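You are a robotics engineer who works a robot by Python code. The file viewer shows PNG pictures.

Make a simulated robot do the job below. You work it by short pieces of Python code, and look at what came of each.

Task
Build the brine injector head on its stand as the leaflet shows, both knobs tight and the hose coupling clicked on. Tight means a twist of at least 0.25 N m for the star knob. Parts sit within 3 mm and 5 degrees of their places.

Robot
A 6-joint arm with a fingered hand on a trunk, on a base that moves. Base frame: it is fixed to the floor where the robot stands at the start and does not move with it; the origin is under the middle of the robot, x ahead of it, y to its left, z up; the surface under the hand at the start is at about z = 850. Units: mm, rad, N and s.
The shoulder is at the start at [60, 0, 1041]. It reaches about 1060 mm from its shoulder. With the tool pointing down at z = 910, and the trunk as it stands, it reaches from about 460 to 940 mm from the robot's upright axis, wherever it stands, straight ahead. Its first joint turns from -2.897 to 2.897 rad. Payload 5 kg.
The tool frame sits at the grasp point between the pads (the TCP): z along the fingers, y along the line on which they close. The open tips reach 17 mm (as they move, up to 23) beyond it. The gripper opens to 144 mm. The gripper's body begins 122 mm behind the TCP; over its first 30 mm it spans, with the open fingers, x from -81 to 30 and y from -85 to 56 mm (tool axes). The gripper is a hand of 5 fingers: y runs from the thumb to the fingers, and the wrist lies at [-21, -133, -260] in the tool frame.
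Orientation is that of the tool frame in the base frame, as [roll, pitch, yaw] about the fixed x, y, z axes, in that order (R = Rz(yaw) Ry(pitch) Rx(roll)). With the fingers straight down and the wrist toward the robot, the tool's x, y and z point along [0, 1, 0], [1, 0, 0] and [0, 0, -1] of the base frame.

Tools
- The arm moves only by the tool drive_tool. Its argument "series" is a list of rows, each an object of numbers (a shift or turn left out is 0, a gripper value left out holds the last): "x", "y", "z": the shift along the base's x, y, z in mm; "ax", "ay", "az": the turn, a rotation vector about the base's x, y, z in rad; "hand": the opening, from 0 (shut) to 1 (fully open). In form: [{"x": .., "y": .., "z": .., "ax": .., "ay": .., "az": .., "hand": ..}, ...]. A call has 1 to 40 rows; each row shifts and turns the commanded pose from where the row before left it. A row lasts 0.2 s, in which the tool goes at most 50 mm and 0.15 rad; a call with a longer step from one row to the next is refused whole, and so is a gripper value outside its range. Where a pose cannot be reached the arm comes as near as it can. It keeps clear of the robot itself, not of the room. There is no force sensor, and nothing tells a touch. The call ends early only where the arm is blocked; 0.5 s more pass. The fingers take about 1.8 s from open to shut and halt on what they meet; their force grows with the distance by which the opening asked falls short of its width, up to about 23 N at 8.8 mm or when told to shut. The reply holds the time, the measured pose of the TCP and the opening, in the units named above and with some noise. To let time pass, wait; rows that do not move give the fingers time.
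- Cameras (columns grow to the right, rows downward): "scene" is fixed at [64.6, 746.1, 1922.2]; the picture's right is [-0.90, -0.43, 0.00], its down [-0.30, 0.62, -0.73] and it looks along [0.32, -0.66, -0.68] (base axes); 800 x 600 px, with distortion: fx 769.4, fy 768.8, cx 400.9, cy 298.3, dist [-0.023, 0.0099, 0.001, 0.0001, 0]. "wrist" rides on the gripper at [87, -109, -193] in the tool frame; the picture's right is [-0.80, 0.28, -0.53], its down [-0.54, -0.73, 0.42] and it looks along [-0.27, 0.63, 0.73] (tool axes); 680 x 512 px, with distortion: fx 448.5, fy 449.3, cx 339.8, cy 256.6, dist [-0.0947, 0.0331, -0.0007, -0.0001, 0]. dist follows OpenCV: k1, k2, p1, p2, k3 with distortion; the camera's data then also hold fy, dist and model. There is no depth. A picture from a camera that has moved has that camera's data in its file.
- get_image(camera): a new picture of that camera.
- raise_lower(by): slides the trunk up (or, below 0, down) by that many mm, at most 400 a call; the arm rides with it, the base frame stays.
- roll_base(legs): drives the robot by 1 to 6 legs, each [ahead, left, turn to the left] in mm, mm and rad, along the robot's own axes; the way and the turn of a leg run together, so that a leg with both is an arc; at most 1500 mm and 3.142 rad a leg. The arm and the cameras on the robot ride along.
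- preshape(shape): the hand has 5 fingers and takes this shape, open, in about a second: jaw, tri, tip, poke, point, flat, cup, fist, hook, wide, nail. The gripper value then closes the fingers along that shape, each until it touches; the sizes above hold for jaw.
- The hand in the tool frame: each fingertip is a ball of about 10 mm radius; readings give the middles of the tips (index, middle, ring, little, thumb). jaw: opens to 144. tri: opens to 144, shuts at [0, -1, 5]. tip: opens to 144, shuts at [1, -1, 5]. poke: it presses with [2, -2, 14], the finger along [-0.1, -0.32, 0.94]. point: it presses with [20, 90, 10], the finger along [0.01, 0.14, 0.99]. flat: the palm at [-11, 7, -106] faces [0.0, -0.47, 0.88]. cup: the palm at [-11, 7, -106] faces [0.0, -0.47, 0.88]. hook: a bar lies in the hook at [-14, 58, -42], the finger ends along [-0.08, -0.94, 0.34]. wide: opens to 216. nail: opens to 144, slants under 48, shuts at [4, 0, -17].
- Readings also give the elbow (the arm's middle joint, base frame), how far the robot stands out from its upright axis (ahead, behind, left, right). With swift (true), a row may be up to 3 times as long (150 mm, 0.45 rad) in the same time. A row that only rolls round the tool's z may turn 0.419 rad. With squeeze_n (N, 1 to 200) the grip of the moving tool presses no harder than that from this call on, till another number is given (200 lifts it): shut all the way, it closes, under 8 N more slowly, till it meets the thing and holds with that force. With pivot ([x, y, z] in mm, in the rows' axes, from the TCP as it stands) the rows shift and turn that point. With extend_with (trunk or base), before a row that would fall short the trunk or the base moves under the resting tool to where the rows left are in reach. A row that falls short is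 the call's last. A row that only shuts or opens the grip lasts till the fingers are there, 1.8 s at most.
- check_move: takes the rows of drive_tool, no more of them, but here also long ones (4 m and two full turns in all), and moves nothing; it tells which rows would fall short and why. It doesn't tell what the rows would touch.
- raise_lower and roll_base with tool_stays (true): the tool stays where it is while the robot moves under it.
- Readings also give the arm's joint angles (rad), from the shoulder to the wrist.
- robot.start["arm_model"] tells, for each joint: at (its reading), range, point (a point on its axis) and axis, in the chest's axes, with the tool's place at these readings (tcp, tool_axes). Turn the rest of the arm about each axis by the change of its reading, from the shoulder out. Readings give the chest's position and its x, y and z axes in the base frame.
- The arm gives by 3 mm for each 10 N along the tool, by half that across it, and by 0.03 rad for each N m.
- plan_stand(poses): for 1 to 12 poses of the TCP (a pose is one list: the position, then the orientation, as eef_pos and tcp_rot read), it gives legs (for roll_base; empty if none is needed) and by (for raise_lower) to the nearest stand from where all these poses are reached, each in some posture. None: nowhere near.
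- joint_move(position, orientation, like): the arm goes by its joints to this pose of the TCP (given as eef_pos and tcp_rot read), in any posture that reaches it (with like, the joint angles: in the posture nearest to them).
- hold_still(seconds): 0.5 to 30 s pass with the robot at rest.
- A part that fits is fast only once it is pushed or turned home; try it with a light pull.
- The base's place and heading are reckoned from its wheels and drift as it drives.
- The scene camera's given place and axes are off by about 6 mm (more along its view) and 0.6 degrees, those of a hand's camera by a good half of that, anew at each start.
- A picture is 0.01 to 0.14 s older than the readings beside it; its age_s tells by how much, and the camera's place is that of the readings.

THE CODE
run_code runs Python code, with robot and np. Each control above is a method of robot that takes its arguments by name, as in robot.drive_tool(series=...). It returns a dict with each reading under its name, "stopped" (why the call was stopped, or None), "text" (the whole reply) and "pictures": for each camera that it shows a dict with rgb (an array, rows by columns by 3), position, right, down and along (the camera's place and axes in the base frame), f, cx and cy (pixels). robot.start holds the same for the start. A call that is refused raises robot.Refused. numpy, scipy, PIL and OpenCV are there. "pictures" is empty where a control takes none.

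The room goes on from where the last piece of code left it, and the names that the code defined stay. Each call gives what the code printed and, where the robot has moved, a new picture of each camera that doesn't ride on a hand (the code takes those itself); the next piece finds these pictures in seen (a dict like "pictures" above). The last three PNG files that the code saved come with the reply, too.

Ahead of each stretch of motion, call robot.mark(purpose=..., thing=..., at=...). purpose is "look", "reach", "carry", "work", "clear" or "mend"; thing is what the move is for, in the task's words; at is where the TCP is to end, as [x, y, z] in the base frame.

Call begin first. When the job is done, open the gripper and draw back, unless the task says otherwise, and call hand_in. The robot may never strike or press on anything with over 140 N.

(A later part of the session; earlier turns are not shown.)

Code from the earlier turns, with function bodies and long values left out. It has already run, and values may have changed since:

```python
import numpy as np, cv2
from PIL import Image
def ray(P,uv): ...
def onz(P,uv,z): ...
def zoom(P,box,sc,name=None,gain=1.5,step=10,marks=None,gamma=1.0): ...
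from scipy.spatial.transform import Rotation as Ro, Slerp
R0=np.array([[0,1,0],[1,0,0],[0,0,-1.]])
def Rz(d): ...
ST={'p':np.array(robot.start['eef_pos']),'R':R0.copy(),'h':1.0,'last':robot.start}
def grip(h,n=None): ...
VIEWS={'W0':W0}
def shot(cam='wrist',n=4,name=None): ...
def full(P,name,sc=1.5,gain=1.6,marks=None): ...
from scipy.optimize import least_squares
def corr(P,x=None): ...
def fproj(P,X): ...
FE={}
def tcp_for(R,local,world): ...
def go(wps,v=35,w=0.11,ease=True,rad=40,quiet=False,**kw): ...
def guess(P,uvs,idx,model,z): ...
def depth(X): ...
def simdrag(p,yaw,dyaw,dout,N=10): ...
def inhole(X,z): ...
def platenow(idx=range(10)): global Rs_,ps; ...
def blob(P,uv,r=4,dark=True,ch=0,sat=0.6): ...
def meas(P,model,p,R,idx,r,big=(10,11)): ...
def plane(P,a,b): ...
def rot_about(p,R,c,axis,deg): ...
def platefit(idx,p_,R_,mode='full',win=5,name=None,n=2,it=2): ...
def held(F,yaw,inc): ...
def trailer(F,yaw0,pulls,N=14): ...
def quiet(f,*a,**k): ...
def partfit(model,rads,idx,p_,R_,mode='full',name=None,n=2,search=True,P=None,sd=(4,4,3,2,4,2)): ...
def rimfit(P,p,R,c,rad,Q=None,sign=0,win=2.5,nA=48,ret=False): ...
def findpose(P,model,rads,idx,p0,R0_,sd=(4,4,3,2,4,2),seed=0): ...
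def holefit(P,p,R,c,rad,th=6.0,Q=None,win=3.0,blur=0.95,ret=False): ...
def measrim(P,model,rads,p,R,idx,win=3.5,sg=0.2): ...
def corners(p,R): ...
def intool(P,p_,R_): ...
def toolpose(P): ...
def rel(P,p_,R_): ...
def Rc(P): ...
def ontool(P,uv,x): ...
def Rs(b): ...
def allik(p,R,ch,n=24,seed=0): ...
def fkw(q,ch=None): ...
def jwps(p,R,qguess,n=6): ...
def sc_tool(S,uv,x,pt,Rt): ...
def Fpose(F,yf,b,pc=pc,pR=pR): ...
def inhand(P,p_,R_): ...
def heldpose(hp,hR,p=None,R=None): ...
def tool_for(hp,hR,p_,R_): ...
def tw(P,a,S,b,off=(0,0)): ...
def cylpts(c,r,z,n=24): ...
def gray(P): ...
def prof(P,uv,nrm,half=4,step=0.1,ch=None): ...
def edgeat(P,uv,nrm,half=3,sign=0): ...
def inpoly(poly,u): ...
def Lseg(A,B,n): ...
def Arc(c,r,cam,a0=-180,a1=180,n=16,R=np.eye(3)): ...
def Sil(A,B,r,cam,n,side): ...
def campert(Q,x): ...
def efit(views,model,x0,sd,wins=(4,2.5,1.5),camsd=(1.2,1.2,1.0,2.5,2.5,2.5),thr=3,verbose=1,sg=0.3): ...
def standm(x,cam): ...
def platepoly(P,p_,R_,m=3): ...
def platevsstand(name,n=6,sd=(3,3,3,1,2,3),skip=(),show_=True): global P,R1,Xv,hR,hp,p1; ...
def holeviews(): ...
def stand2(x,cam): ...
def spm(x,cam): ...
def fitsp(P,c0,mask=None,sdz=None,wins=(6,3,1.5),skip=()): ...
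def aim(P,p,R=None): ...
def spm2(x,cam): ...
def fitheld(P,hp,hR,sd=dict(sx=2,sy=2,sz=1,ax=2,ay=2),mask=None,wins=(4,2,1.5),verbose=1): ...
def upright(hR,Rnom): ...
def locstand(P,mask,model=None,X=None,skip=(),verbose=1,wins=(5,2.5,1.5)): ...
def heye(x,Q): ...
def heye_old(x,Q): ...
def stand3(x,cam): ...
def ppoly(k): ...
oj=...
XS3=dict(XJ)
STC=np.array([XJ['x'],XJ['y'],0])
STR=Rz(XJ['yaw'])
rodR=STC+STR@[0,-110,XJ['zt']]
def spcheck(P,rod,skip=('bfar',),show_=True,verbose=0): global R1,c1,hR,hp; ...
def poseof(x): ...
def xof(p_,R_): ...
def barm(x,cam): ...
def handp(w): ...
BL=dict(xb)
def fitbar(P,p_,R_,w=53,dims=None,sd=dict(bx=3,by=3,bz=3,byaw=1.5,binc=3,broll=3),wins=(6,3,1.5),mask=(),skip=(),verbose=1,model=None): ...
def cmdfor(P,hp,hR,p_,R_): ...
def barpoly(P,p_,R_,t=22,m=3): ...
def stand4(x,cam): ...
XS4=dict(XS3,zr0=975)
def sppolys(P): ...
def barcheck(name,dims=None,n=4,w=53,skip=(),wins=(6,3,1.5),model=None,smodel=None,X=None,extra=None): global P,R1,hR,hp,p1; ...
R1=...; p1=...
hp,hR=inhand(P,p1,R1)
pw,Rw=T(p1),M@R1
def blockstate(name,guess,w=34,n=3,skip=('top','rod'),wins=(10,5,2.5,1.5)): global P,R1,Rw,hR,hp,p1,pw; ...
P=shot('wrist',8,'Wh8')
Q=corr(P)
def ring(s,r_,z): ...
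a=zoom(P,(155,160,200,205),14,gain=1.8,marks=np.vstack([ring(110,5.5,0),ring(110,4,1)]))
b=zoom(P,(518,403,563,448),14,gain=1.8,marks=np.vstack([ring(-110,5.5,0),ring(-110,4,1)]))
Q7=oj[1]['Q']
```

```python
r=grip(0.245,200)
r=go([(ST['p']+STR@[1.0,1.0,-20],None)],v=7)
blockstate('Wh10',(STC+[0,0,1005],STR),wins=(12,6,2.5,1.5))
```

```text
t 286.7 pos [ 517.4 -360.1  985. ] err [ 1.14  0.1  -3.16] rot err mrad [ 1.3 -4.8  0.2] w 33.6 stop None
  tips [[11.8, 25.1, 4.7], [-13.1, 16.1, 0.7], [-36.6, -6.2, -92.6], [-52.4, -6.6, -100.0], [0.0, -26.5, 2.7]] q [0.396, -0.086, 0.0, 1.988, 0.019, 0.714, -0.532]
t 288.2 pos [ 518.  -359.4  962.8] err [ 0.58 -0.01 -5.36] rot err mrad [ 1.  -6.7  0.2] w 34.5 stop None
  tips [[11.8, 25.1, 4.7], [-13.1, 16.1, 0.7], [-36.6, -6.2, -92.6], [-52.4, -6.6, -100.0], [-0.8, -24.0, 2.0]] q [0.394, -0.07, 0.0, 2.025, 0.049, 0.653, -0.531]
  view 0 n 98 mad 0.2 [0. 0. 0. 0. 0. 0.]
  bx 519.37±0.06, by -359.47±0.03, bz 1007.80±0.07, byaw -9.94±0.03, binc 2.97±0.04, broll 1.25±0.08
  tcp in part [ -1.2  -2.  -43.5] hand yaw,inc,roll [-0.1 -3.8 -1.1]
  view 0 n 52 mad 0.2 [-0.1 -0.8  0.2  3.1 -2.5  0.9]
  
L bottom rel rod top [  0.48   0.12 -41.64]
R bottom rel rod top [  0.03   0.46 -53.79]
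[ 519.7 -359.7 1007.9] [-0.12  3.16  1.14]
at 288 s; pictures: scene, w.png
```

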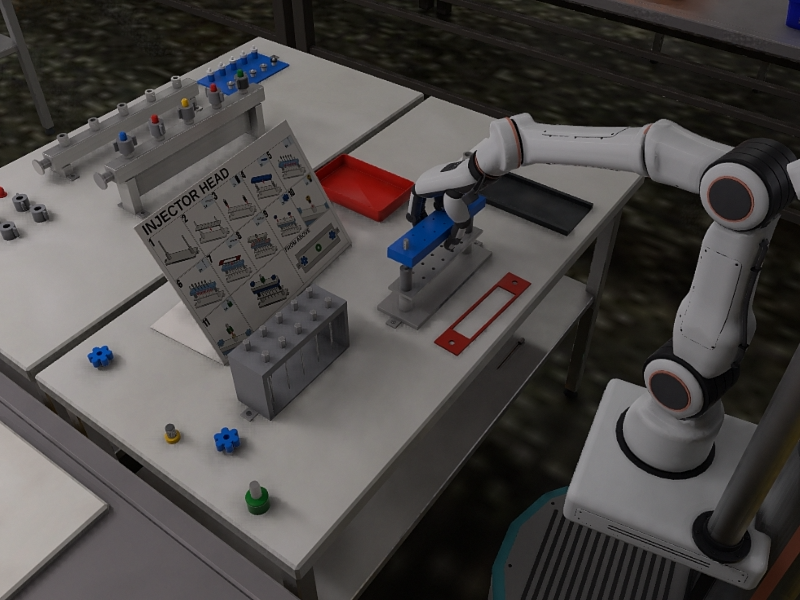

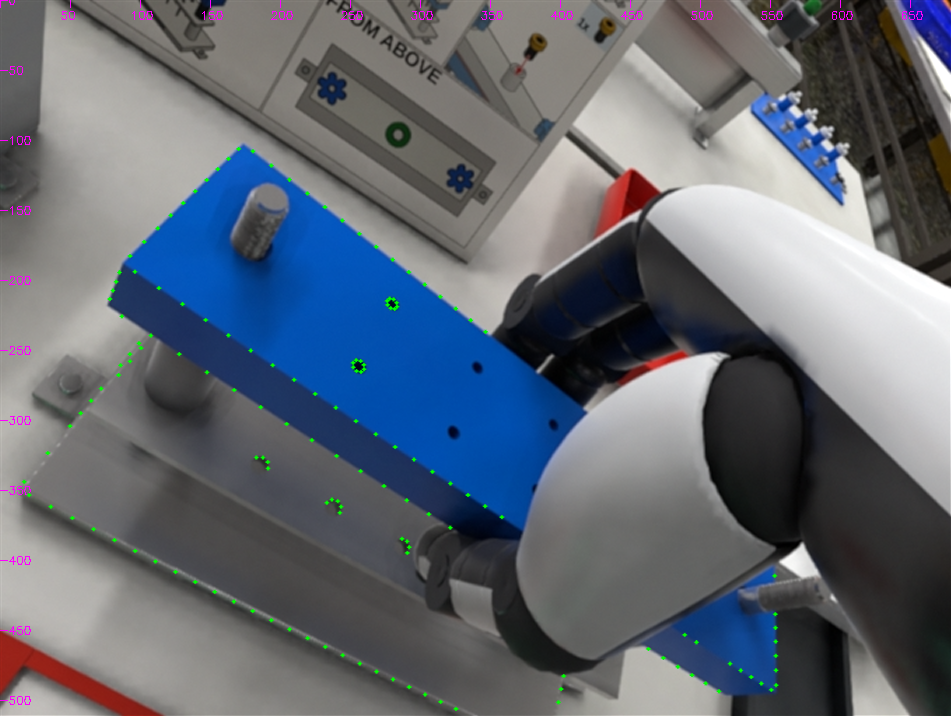

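```python
r=go([(ST['p']+[0,0,-20],None,0.27)],v=7)
robot.mark(purpose='clear',thing='needle block',at=(ST['p']+[0,0,110]).tolist())
r=grip(0.55,200)
blockstate('Wh11',(STC+[0,0,988.5],STR),w=80,wins=(10,5,2.5,1.5))
```

```text
t 291.3 pos [ 518.4 -361.7  946. ] err [ 0.98 -2.31 -2.16] rot err mrad [-0.4 -8.7  1.3] w 37.5 stop None
  tips [[10.5, 26.2, 5.4], [-13.0, 17.7, 1.4], [-36.6, -6.2, -92.6], [-52.4, -6.6, -100.0], [0.3, -25.0, 1.7]] q [0.396, -0.054, 0.0, 2.054, 0.084, 0.597, -0.541]
t 292.5 pos [ 518.7 -361.6  948.4] err [ 1.28 -2.21  0.24] rot err mrad [-2.4 -8.3 -0.7] w 79.1 stop None
  tips [[12.4, 49.0, 6.1], [-11.7, 50.3, 5.7], [-36.3, -10.0, -72.9], [-52.5, -12.0, -88.4], [0.2, -51.5, 4.4]] q [0.394, -0.054, 0.0, 2.051, 0.077, 0.6, -0.534]
  view 0 n 102 mad 0.21 [0. 0. 0. 0. 0. 0.]
  bx 520.46±0.05, by -358.82±0.03, bz 988.32±0.06, byaw -9.91±0.03, binc -0.12±0.03, broll 1.41±0.08
  tcp in part [  0.1  -1.1 -41. ] hand yaw,inc,roll [-0.1 -0.8 -1.5]
  view 0 n 45 mad 0.19 [-1.  -1.1  0.8  2.7 -0.5 -0.3]
  
L bottom rel rod top [  0.22  -0.77 -66.72]
R bottom rel rod top [ -0.38  -0.77 -66.85]
[ 519.5 -359.5  988.9] [-0.16  0.03  1.41]
at 293 s; pictures: scene, w.png
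```

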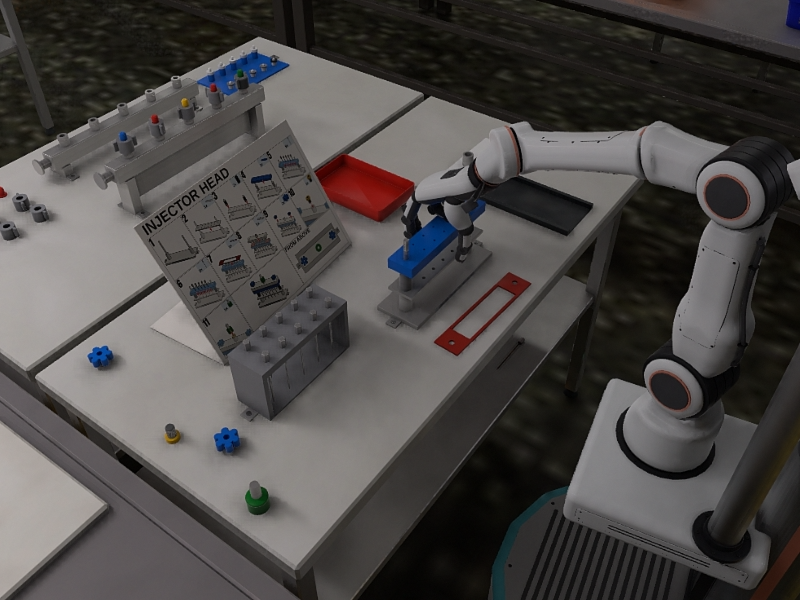

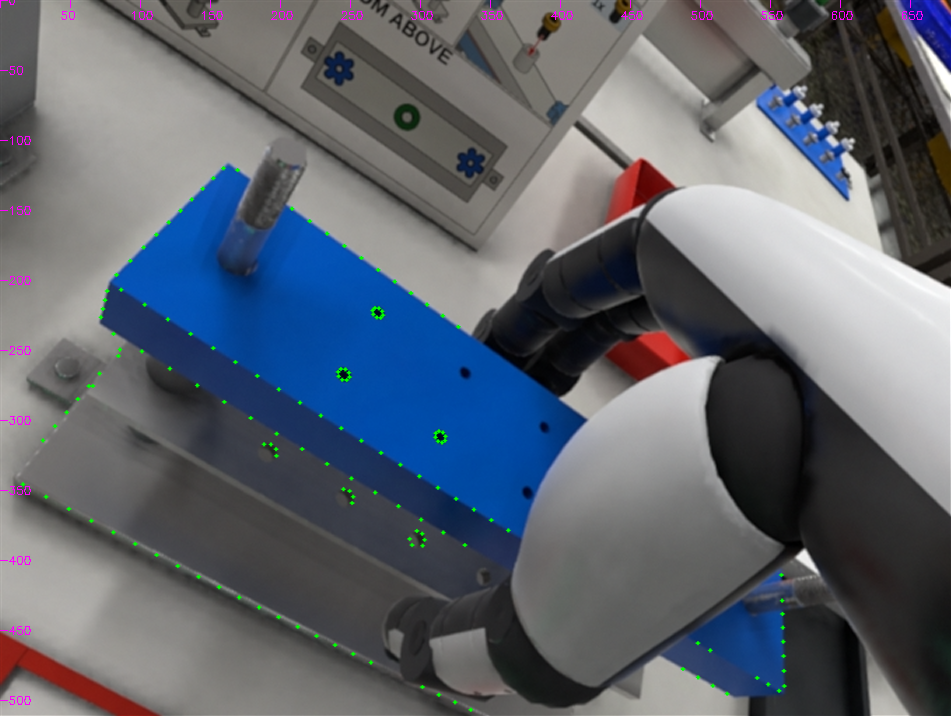

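```python
TL=np.array([931,2,1112.]);BLc=np.array([775,19,853.]);BRc=np.array([733,-390,853.])
def leaf(P,u0,u1,v0,v1,sc=7,gain=2.2):
    eu=(BRc-BLc); Lu=np.linalg.norm(eu); eu/=Lu; ev=BLc-TL; ev-=eu*(ev@eu); Lv=np.linalg.norm(ev); ev/=Lv; O=BLc-ev*Lv
    U,V=np.meshgrid(np.arange(u0,u1,1/sc),np.arange(v0,v1,1/sc)); X=O+U.reshape(-1,1)*eu+V.reshape(-1,1)*ev
    uv=fproj(corr(P),X).astype(np.float32).reshape(U.shape+(2,)); im=cv2.remap(P['fl'].astype(np.float32),uv[...,0],uv[...,1],cv2.INTER_CUBIC)
    return np.clip(im*gain,0,255).astype(np.uint8)
ims=[leaf(VIEWS[k],*b,sc=6) for k,b in [('Wg2',(315,415,30,130)),('Wh4',(315,415,30,130)),('W_c2',(-5,95,120,220))]]
ims2=[leaf(VIEWS[k],*b,sc=6) for k,b in [('We7',(315,415,30,130)),('Wg2',(235,335,30,130)),('We6',(-5,95,120,220))]]
Image.fromarray(np.vstack([np.hstack(ims),np.hstack(ims2)])).save('w.png')
```

```text
at 293 s; pictures: w.png
```

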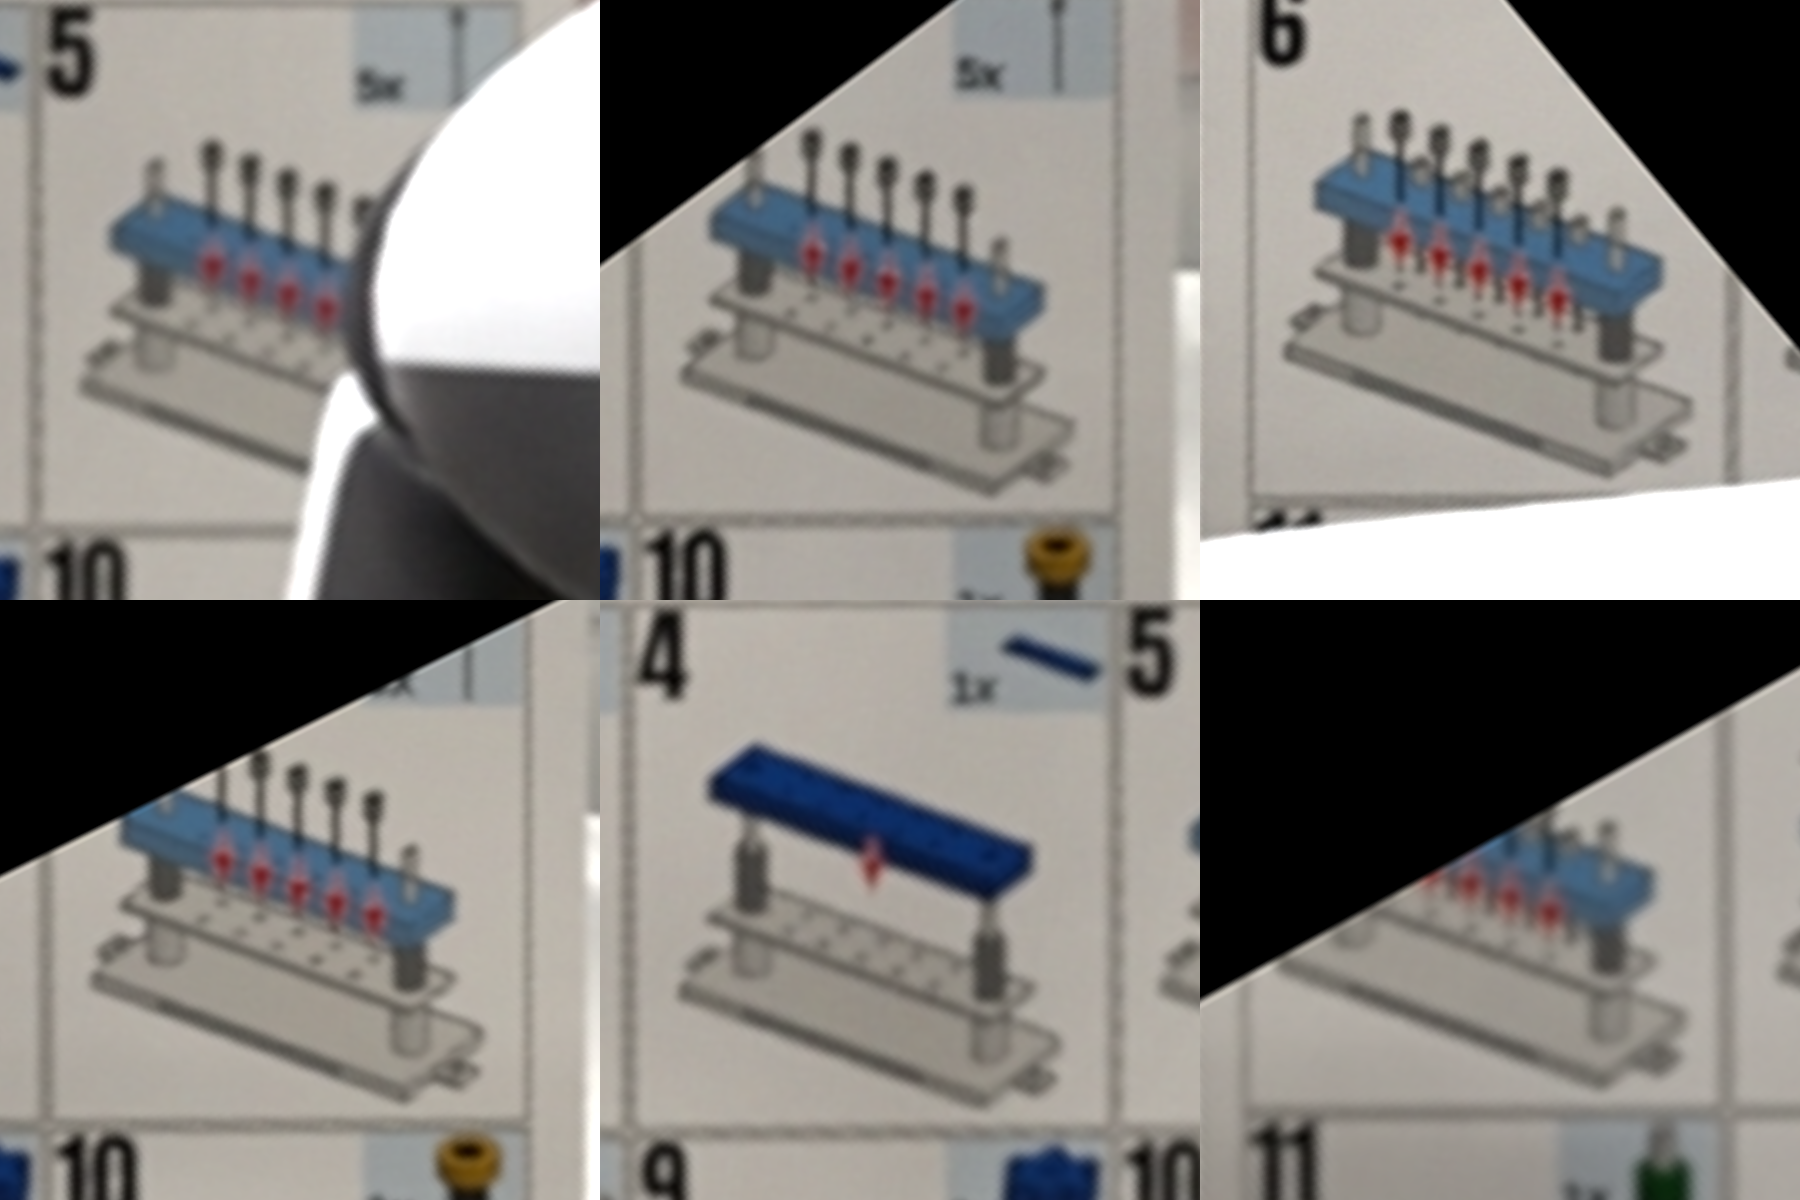

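```python
print({k:np.round(v,1).tolist() for k,v in FE.items() if k.startswith('nh')})
NH0=np.array([[686,54],[679,14],[672,-25],[664,-64],[657,-104],[644,62],[636,22],[628,-17],[621,-56],[613,-96]],float)
Rn=Rz(-10)@R0
dR=ST['R']@(STR@R0).T; print(Ro.from_matrix(dR).as_rotvec()*1000)
robot.mark(purpose='reach',thing='needle',at=[613,-95,984])
r=go([(ST['p']+[0,0,75],None,0.55),(ST['p']+[25,50,135],None,0.4),([590,-170,1075],None,0.2),([611,-95,1028],None,0.165)],v=38,rad=30)
P=shot('wrist',6,'Wn0'); full(P,'w.png',1.8,1.7,marks=fproj(corr(P),np.c_[NH0,np.full(10,985)]))
```

```text
{'nh0': [686.6, 53.4, 987.2], 'nh1': [680.1, 14.3, 987.0], 'nh2': [672.6, -25.4, 988.2], 'nh3': [665.3, -64.3, 988.2], 'nh4': [657.8, -103.8, 988.5], 'nh5': [644.3, 61.3, 986.5], 'nh6': [636.6, 21.6, 987.1], 'nh7': [629.3, -17.7, 987.3], 'nh8': [621.7, -56.6, 988.4], 'nh9': [614.5, -95.8, 988.8]}
[-14.51  10.7   -5.58]
t 295.5 pos [ 613.9  -93.8 1027.2] err [ 2.9  1.2 -0.8] rot err mrad [-1.3 -2.3  3.2] w 23.1 stop None
  tips [[11.7, 22.0, 6.0], [-13.1, 21.3, 5.6], [-34.6, -10.0, -78.2], [-50.6, -12.7, -87.6], [-0.7, -23.2, 3.9]] q [-0.22, 0.112, 0.0, 1.665, -0.595, 0.932, 0.323]
at 295 s; pictures: scene, w.png
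```

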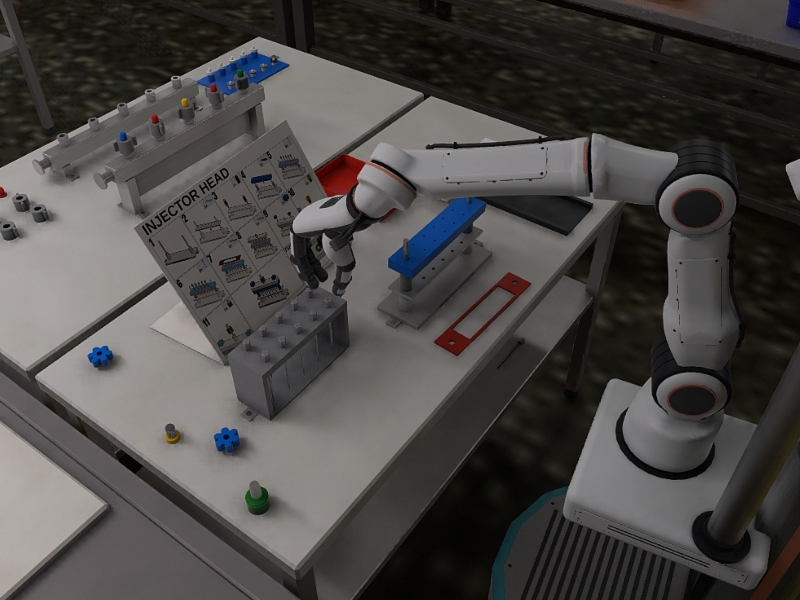

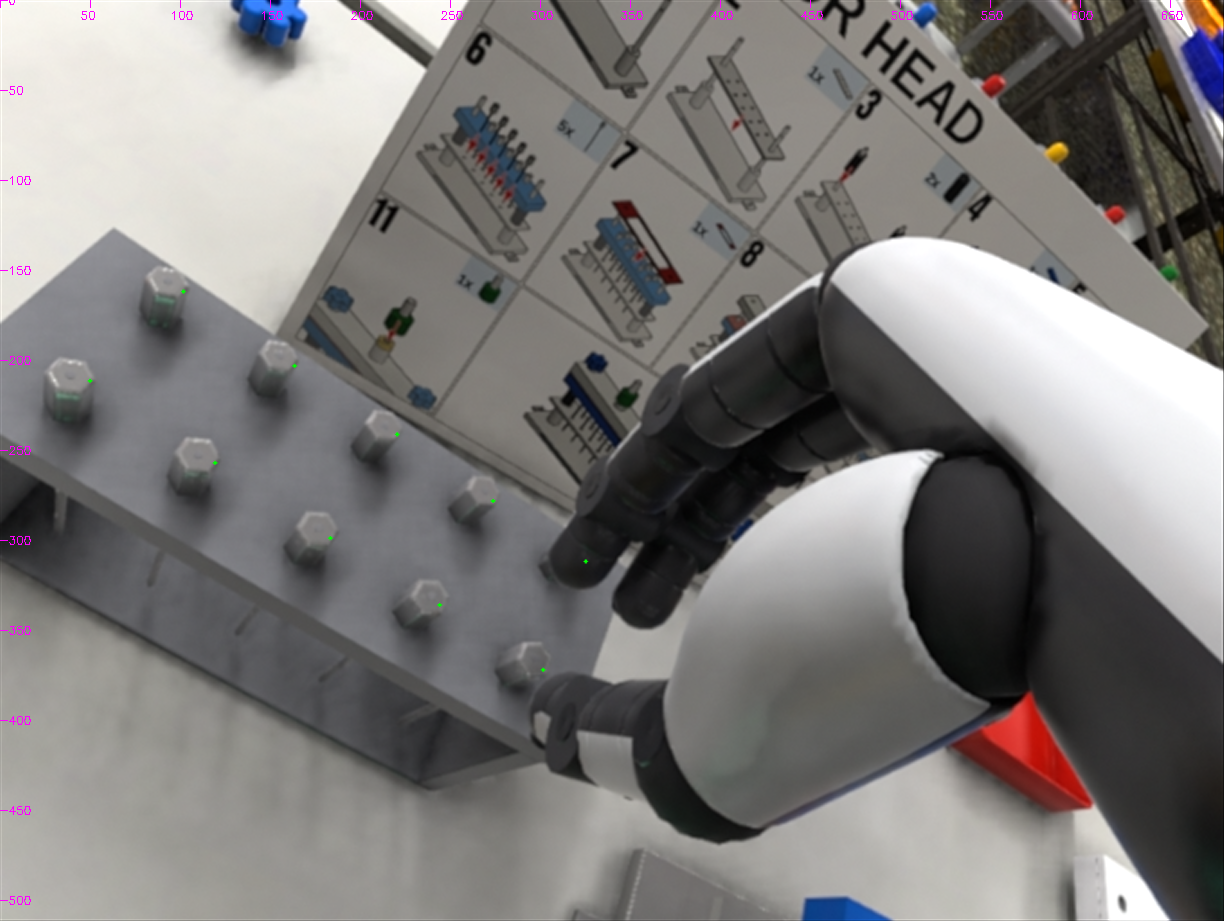

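```python
a=zoom(P,(15,135,175,295),6,gain=2.0,step=20); b=zoom(P,(180,250,340,410),6,gain=2.0,step=20)
Image.fromarray(np.hstack([a,b])).save('w.png')
a=zoom(VIEWS['We4'],(0,260,200,480),4,gain=2.0,step=20); b=zoom(VIEWS['We5'],(0,190,200,512),2.73,gain=2.0,step=20)
Image.fromarray(np.hstack([a[:879],b[:879]])).save('w2.png')
```

```text
at 295 s; pictures: w.png, w2.png
```

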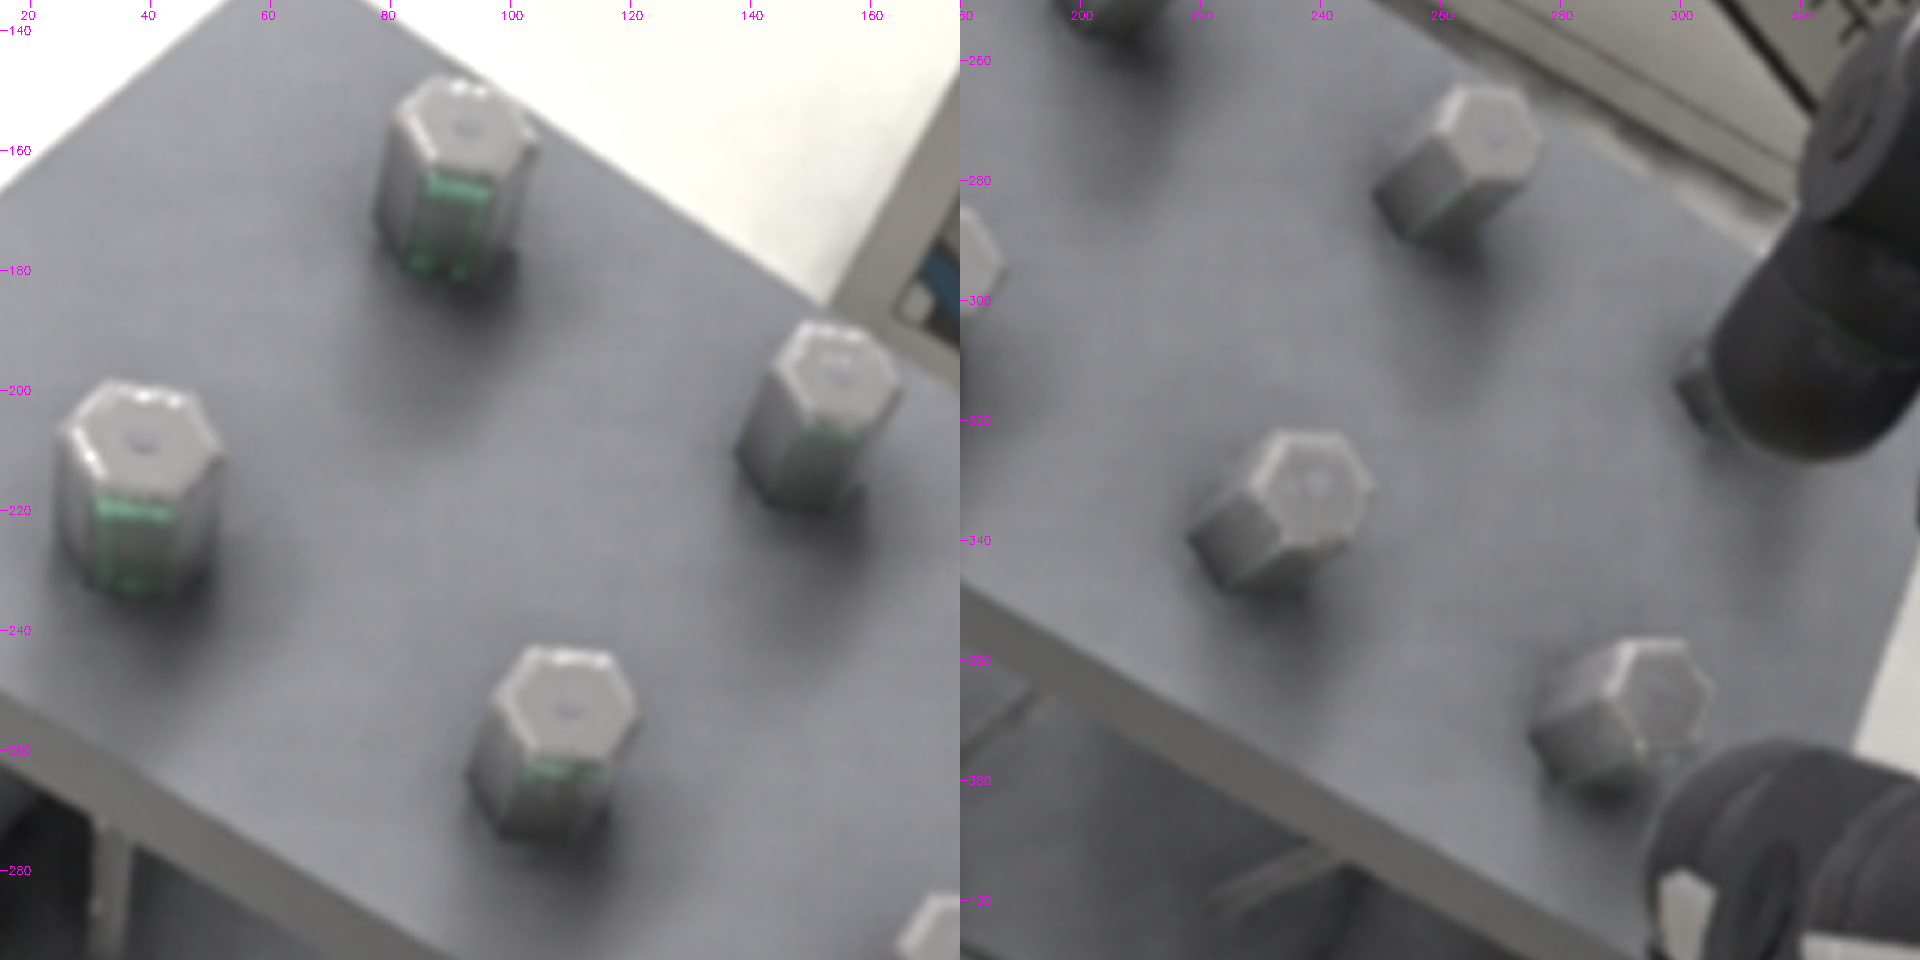

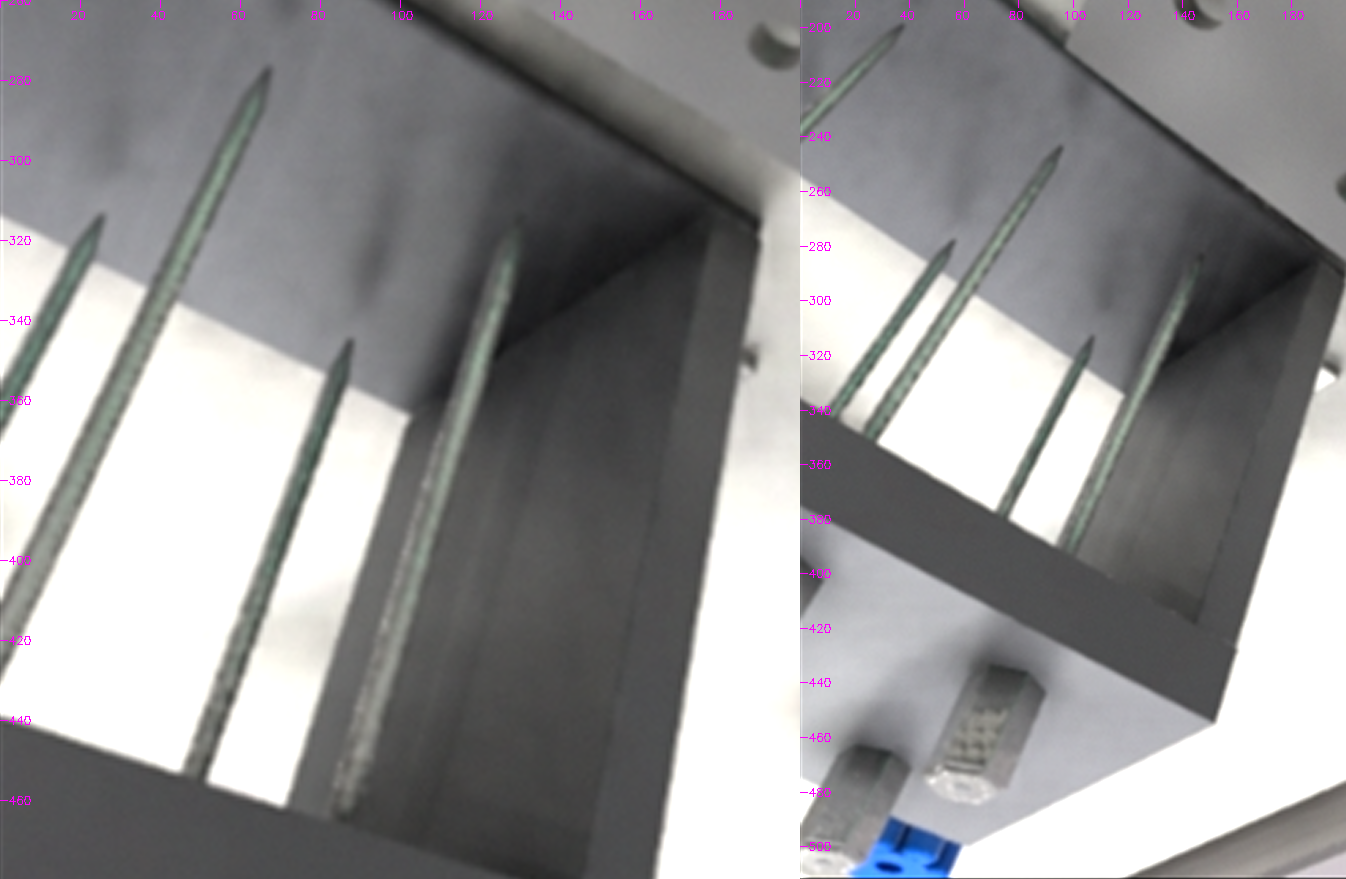

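```python
Q=corr(P)
hp_uv={0:(92.8,156.3),1:(154.3,196.8),3:(268.7,272.3),5:(39,208.2),6:(109.8,252.7),8:(238.6,331.5),9:(296.5,366.3)}
def grid(x,i): return np.array([x[0],x[1],x[2]])+Rz(x[3])@[x[4]*(1 if i<5 else -1),40*(2-i%5),0]
s=least_squares(lambda x:np.concatenate([fproj(Q,grid(x,i))[0]-u for i,u in hp_uv.items()]),[651,-20,986,-10,22]); print(s.x.round(2),s.fun.round(1))
def hexm(c,r,ang,z0,z1,cam,m,tag):
    t=np.radians(ang+60*np.arange(7)); V=np.c_[c[0]+r*np.cos(t),c[1]+r*np.sin(t)]
    for j in range(6):
        mid=(V[j]+V[j+1])/2; nr=mid-c[:2]; facing=nr@(cam[:2]-mid)>0
        z=z0 if facing else z1
        if facing: m['%sb%d'%(tag,j)]=Lseg(np.r_[V[j],z0],np.r_[V[j+1],z0],3)
        else: m['%st%d'%(tag,j)]=Lseg(np.r_[V[j],z1],np.r_[V[j+1],z1],3)
def rackm(x,cam):
    R=Rz(x['kyaw']); c=np.array([x['kx'],x['ky'],0]); W=lambda n,s,z:c+R@[n,s,z]; m={}; a,b,z=x['kw'],x['kl'],x['kz']
    m['far']=Lseg(W(a,-b,z),W(a,b,z),30); m['near']=Lseg(W(-a,-b,z),W(-a,b,z),30); m['endL']=Lseg(W(-a,b,z),W(a,b,z),12); m['endR']=Lseg(W(-a,-b,z),W(a,-b,z),12)
    for i in range(10):
        if x['n%d'%i]>0: hexm(W(x['kr']*(1 if i<5 else -1),40*(2-i%5),0),x['hr'],x['ha'],z,x['hz']-0.5,cam,m,'h%d'%i)
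    return m
print(onz(Q,(63.3,127),967),onz(Q,(0,241),967),onz(Q,(330,370),967))
RK=dict(kx=s.x[0],ky=s.x[1],kyaw=s.x[3],kr=s.x[4],hz=s.x[2],kz=s.x[2]-18,kw=40,kl=105,hr=6.3,ha=s.x[3]+90,**{'n%d'%i:1 for i in range(10)})
for ha in (0,30):
    RK['ha']=s.x[3]+ha
    xr,o=efit([dict(P=P,fix=True,mask=[handp(22)])],rackm,RK,dict(kx=1,ky=1,kyaw=.3,kr=.5,hz=.7,kz=3,kw=4,kl=5,hr=1,ha=8),wins=(5,2.5,1.5),thr=2)
    if ha==0: xr0,o0=xr,o
    else: xr1,o1=xr,o
Image.fromarray(np.vstack([zoom(P,(0,110,360,420),3,gain=2,step=20,marks=oo[0]['u']) for oo in(o0,o1)])).save('w.png')
```

```text
[649.94 -16.02 987.08  -9.86  22.06] [ 0.1 -0.3  0.5  0.5 -0.   0.2 -0.3  0.1 -0.3 -0.2  0.  -0.1  0.  -0.4]
[[709.11  85.66 967.  ]] [[626.4   77.38 967.  ]] [[ 628.06 -124.86  967.  ]]
  view 0 n 199 mad 0.21 [0. 0. 0. 0. 0. 0.]
  kx 650.01±0.10, ky -16.00±0.04, kyaw -9.70±0.03, kr 22.07±0.04, hz 987.61±0.18, kz 969.22±0.19, kw 39.98±0.05, kl 104.94±5.00, hr 6.29±0.05, ha -8.03±0.82
  view 0 n 186 mad 0.31 [0. 0. 0. 0. 0. 0.]
  kx 649.77±0.13, ky -16.00±0.06, kyaw -9.68±0.03, kr 22.25±0.05, hz 987.32±0.23, kz 969.71±0.26, kw 39.91±0.06, kl 105.00±5.00, hr 6.70±0.06, ha 23.18±1.04
at 295 s; pictures: w.png
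```

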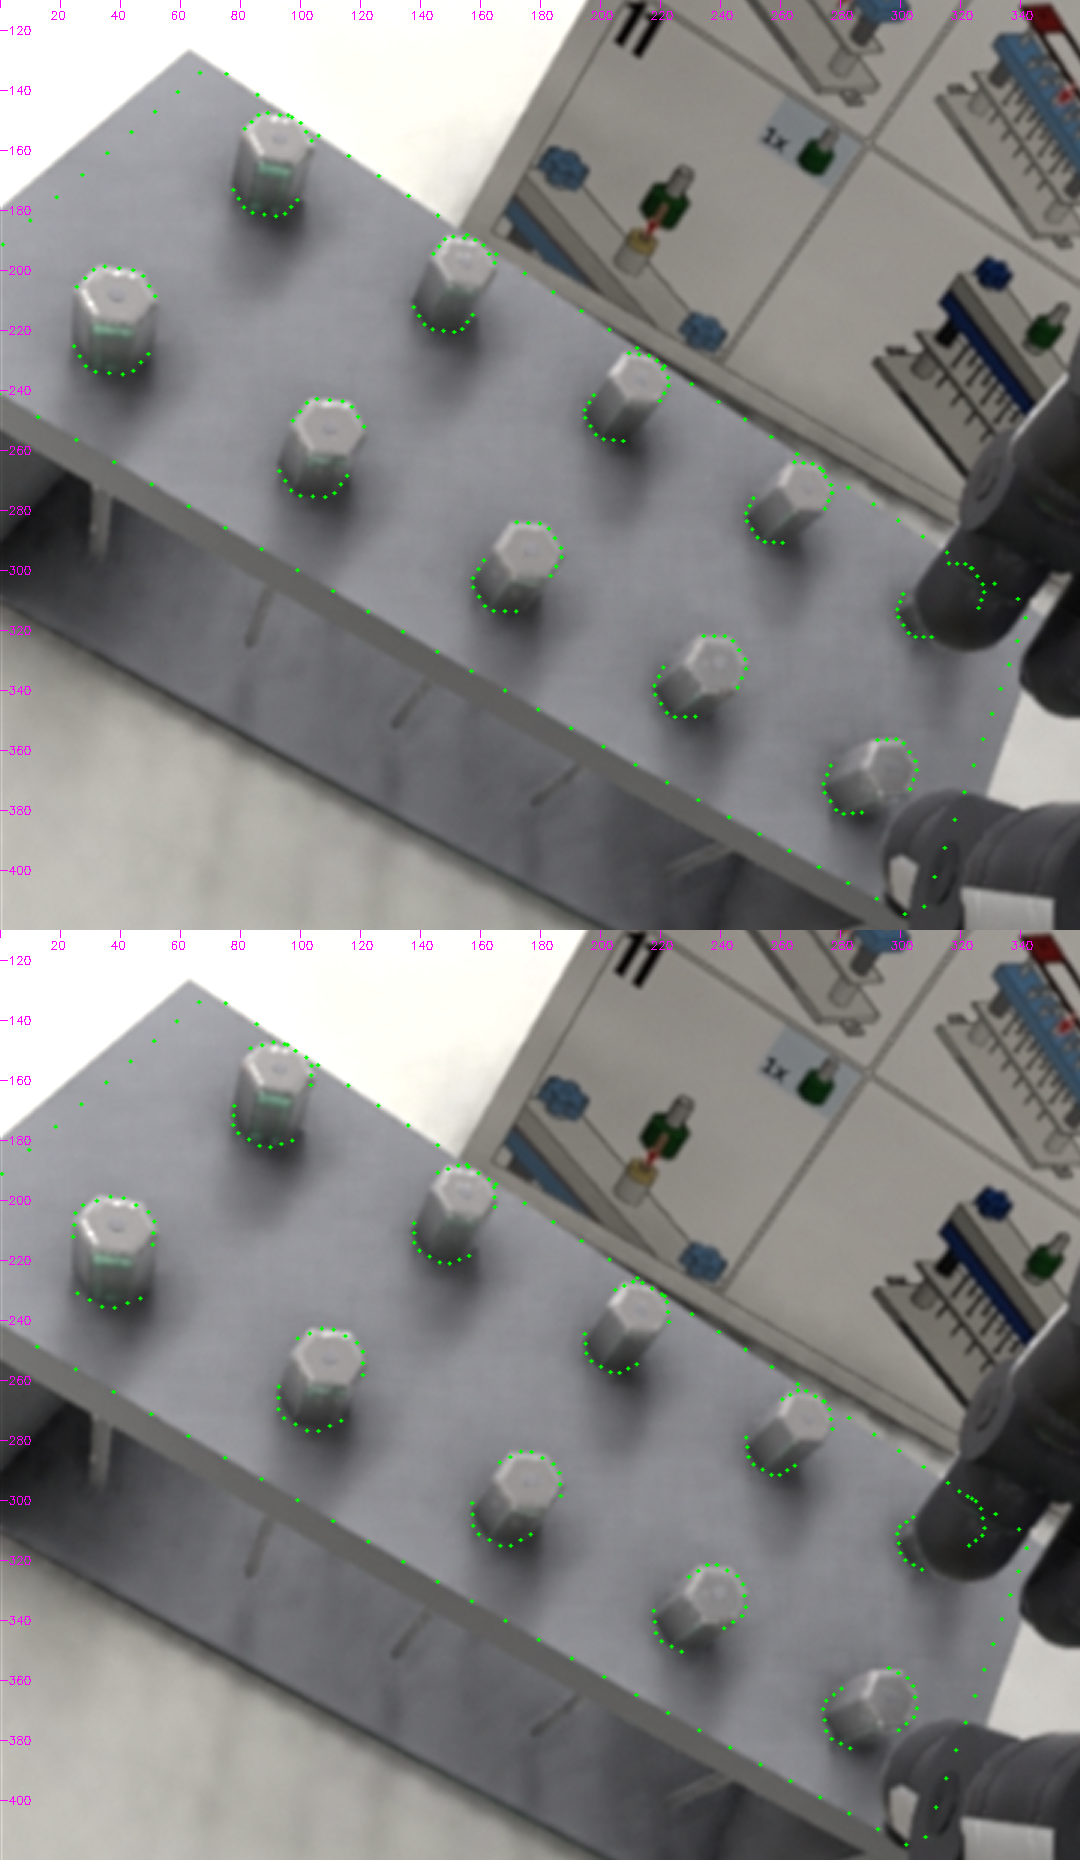

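```python
RK=dict(xr0,kl=110,ha=-9.7,kyaw=-9.7,kr=22,hz=987.4)
def zon(Q,uv,xy):
    d=ray(Q,uv)[0]; t=(np.array(xy[:2])-Q['position'][:2])@d[:2]/(d[:2]@d[:2]); X=Q['position']+t*d; return X[2],np.linalg.norm(X[:2]-xy[:2])
def head(i,x=None):
    x=RK if x is None else x; return np.array([x['kx'],x['ky'],x['hz']])+Rz(x['kyaw'])@[22*(1 if i<5 else -1),40*(2-i%5),0]
Q5=corr(VIEWS['We5']); Q4=corr(VIEWS['We4'])
h5=onz(Q5,(59.5,475.5),987.4)[0]; print(h5,head(5))
d=h5-head(5)
for Qq,uv,i in [(Q5,(146.5,283),5),(Q5,(95.7,243),6),(Q5,(107.3,313),0),(Q5,(56.3,277.5),1),(Q4,(67.7,276.5),6),(Q4,(88,344.3),0),(Q4,(25.8,313.3),1)]: print(i,np.round(zon(Qq,uv,head(i)+d),1))
for uv,i in [((32.5,297.5),5),((82.7,326),6),((131,352.5),7),((177,378),8)]: print(i,np.round(zon(corr(P),uv,head(i)),1))
Rg=Rz(-9.7)@R0
def pickneedle(P,i,x):
    h=head(i,x); gp=tcp_for(Rg,[0,-1.5,5.0],[h[0],h[1],h[2]-5.5]); cp,cR=aim(P,gp,Rg)
    r=go([(cp+[0,0,18],cR),(cp,cR)],v=18,quiet=True); r=grip(0.0,5); return r
r=pickneedle(P,9,RK)
P=shot('wrist',4,'Wn1'); zoom(P,(270,280,390,400),8,'w.png',gain=2.3,step=20)
```

```text
[643.02  64.43 987.4 ] [641.8   66.57 987.4 ]
5 [859.7   0.2]
6 [858.5   0.3]
0 [859.2   0.1]
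1 [858.7   0.1]
6 [859.1   0.1]
0 [858.9   0.5]
1 [859.1   0.3]
5 [855.2   0. ]
6 [855.3   0.1]
7 [856.8   0.1]
8 [856.9   0.3]
t 297.9 pos [616.5 -93.5 987.8] err [ 2.33 -0.9  -1.39] rot err mrad [-0.5 -2.2 -0.4] w 3.3 stop None
  tips [[11.9, 7.4, 4.9], [-13.2, 8.9, 3.7], [-35.2, -9.7, -81.1], [-50.5, -11.0, -90.7], [-0.3, -13.8, 3.5]] q [-0.215, 0.127, 0.0, 1.747, -0.585, 0.805, 0.407]
at 298 s; pictures: scene, w.png
```

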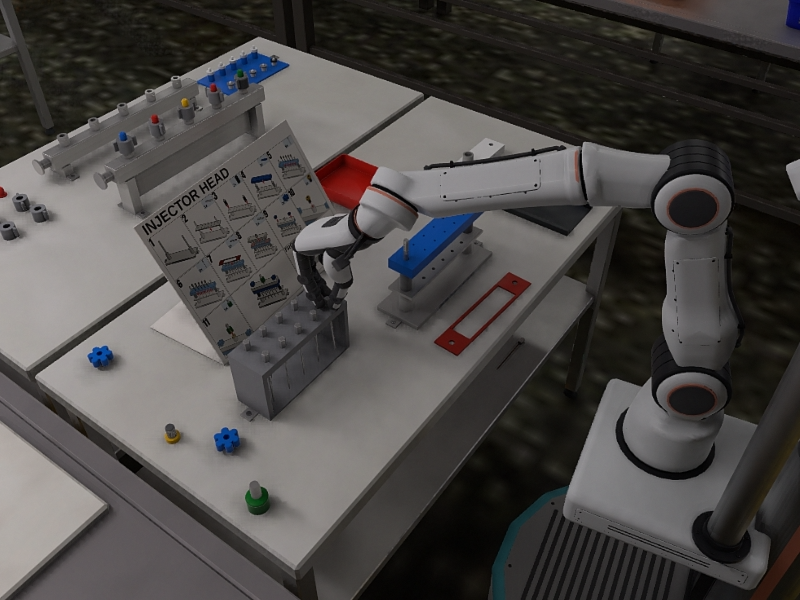

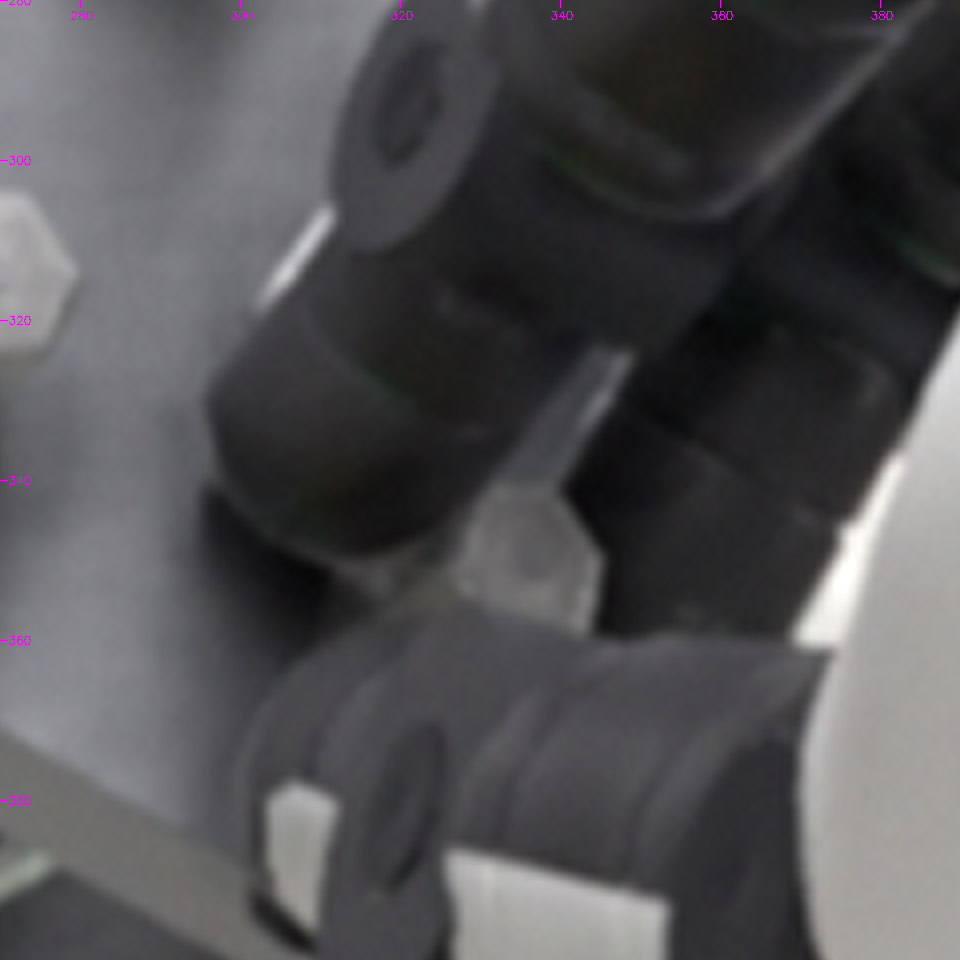

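```python
xg,o=efit([dict(P=P,fix=True,mask=[handp(5)])],rackm,dict(RK,n9=0),dict(kx=3,ky=3,kyaw=.3,kz=2,hz=2),wins=(4,2,1.5),thr=2)
pt,Rt=toolpose(P); hin=(head(9,xg)-pt)@Rt; print('head top in tool',hin,fproj(corr(P),head(9,xg)))
BLK=dict(BL); BLK.update(xof(np.array([519.5,-359.4,988.7]),Rz(-9.9)))
def hole(j,x=None):
    p_,R_=poseof(BLK if x is None else x); return p_+R_@[13*(1 if j<5 else -1),34*(j%5-2),0]
tg=hole(0); robot.mark(purpose='carry',thing='needle',at=(tg+[0,0,20]).tolist())
off=ST['p']-pt
tcp=tg+[0,0,12]-Rg@(hin+[0,0,128.2])+off
p0=ST['p'].copy()
r=go([(p0+[0,0,60],None),(p0+[0,0,175],None),([575,-270,1175],None),(tcp+[4,22,14],None),(tcp,None)],v=40,rad=35)
P=shot('wrist',6,'Wn2'); pt,Rt=toolpose(P)
full(P,'w.png',1.6,1.7,marks=fproj(corr(P),np.array([hole(0),pt+Rt@(hin+[0,0,128.2])])))
zoom(P,(210,320,360,430),8,'w2.png',gain=2.0,step=20)
```

```text
view 0 n 181 mad 0.21 [0. 0. 0. 0. 0. 0.]
  kx 647.99±0.07, ky -16.65±0.03, kyaw -9.82±0.03, hz 988.64±0.10, kz 970.47±0.10
head top in tool [ 1.56 -0.81 -1.03] [[333.79 352.75]]
t 302.0 pos [ 524.4 -429.1 1127.1] err [ 2.28  0.39 -2.34] rot err mrad [-2.5 -1.9 -0.4] w 0.3 stop None
  tips [[13.2, 6.2, 4.6], [-13.2, 10.0, 4.9], [-36.6, -7.3, -89.5], [-51.7, -7.6, -97.4], [-0.7, -13.0, 3.8]] q [0.541, -0.01, 0.0, 1.562, -0.061, 1.159, -0.75]
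at 302 s; pictures: scene, w.png, w2.png
```

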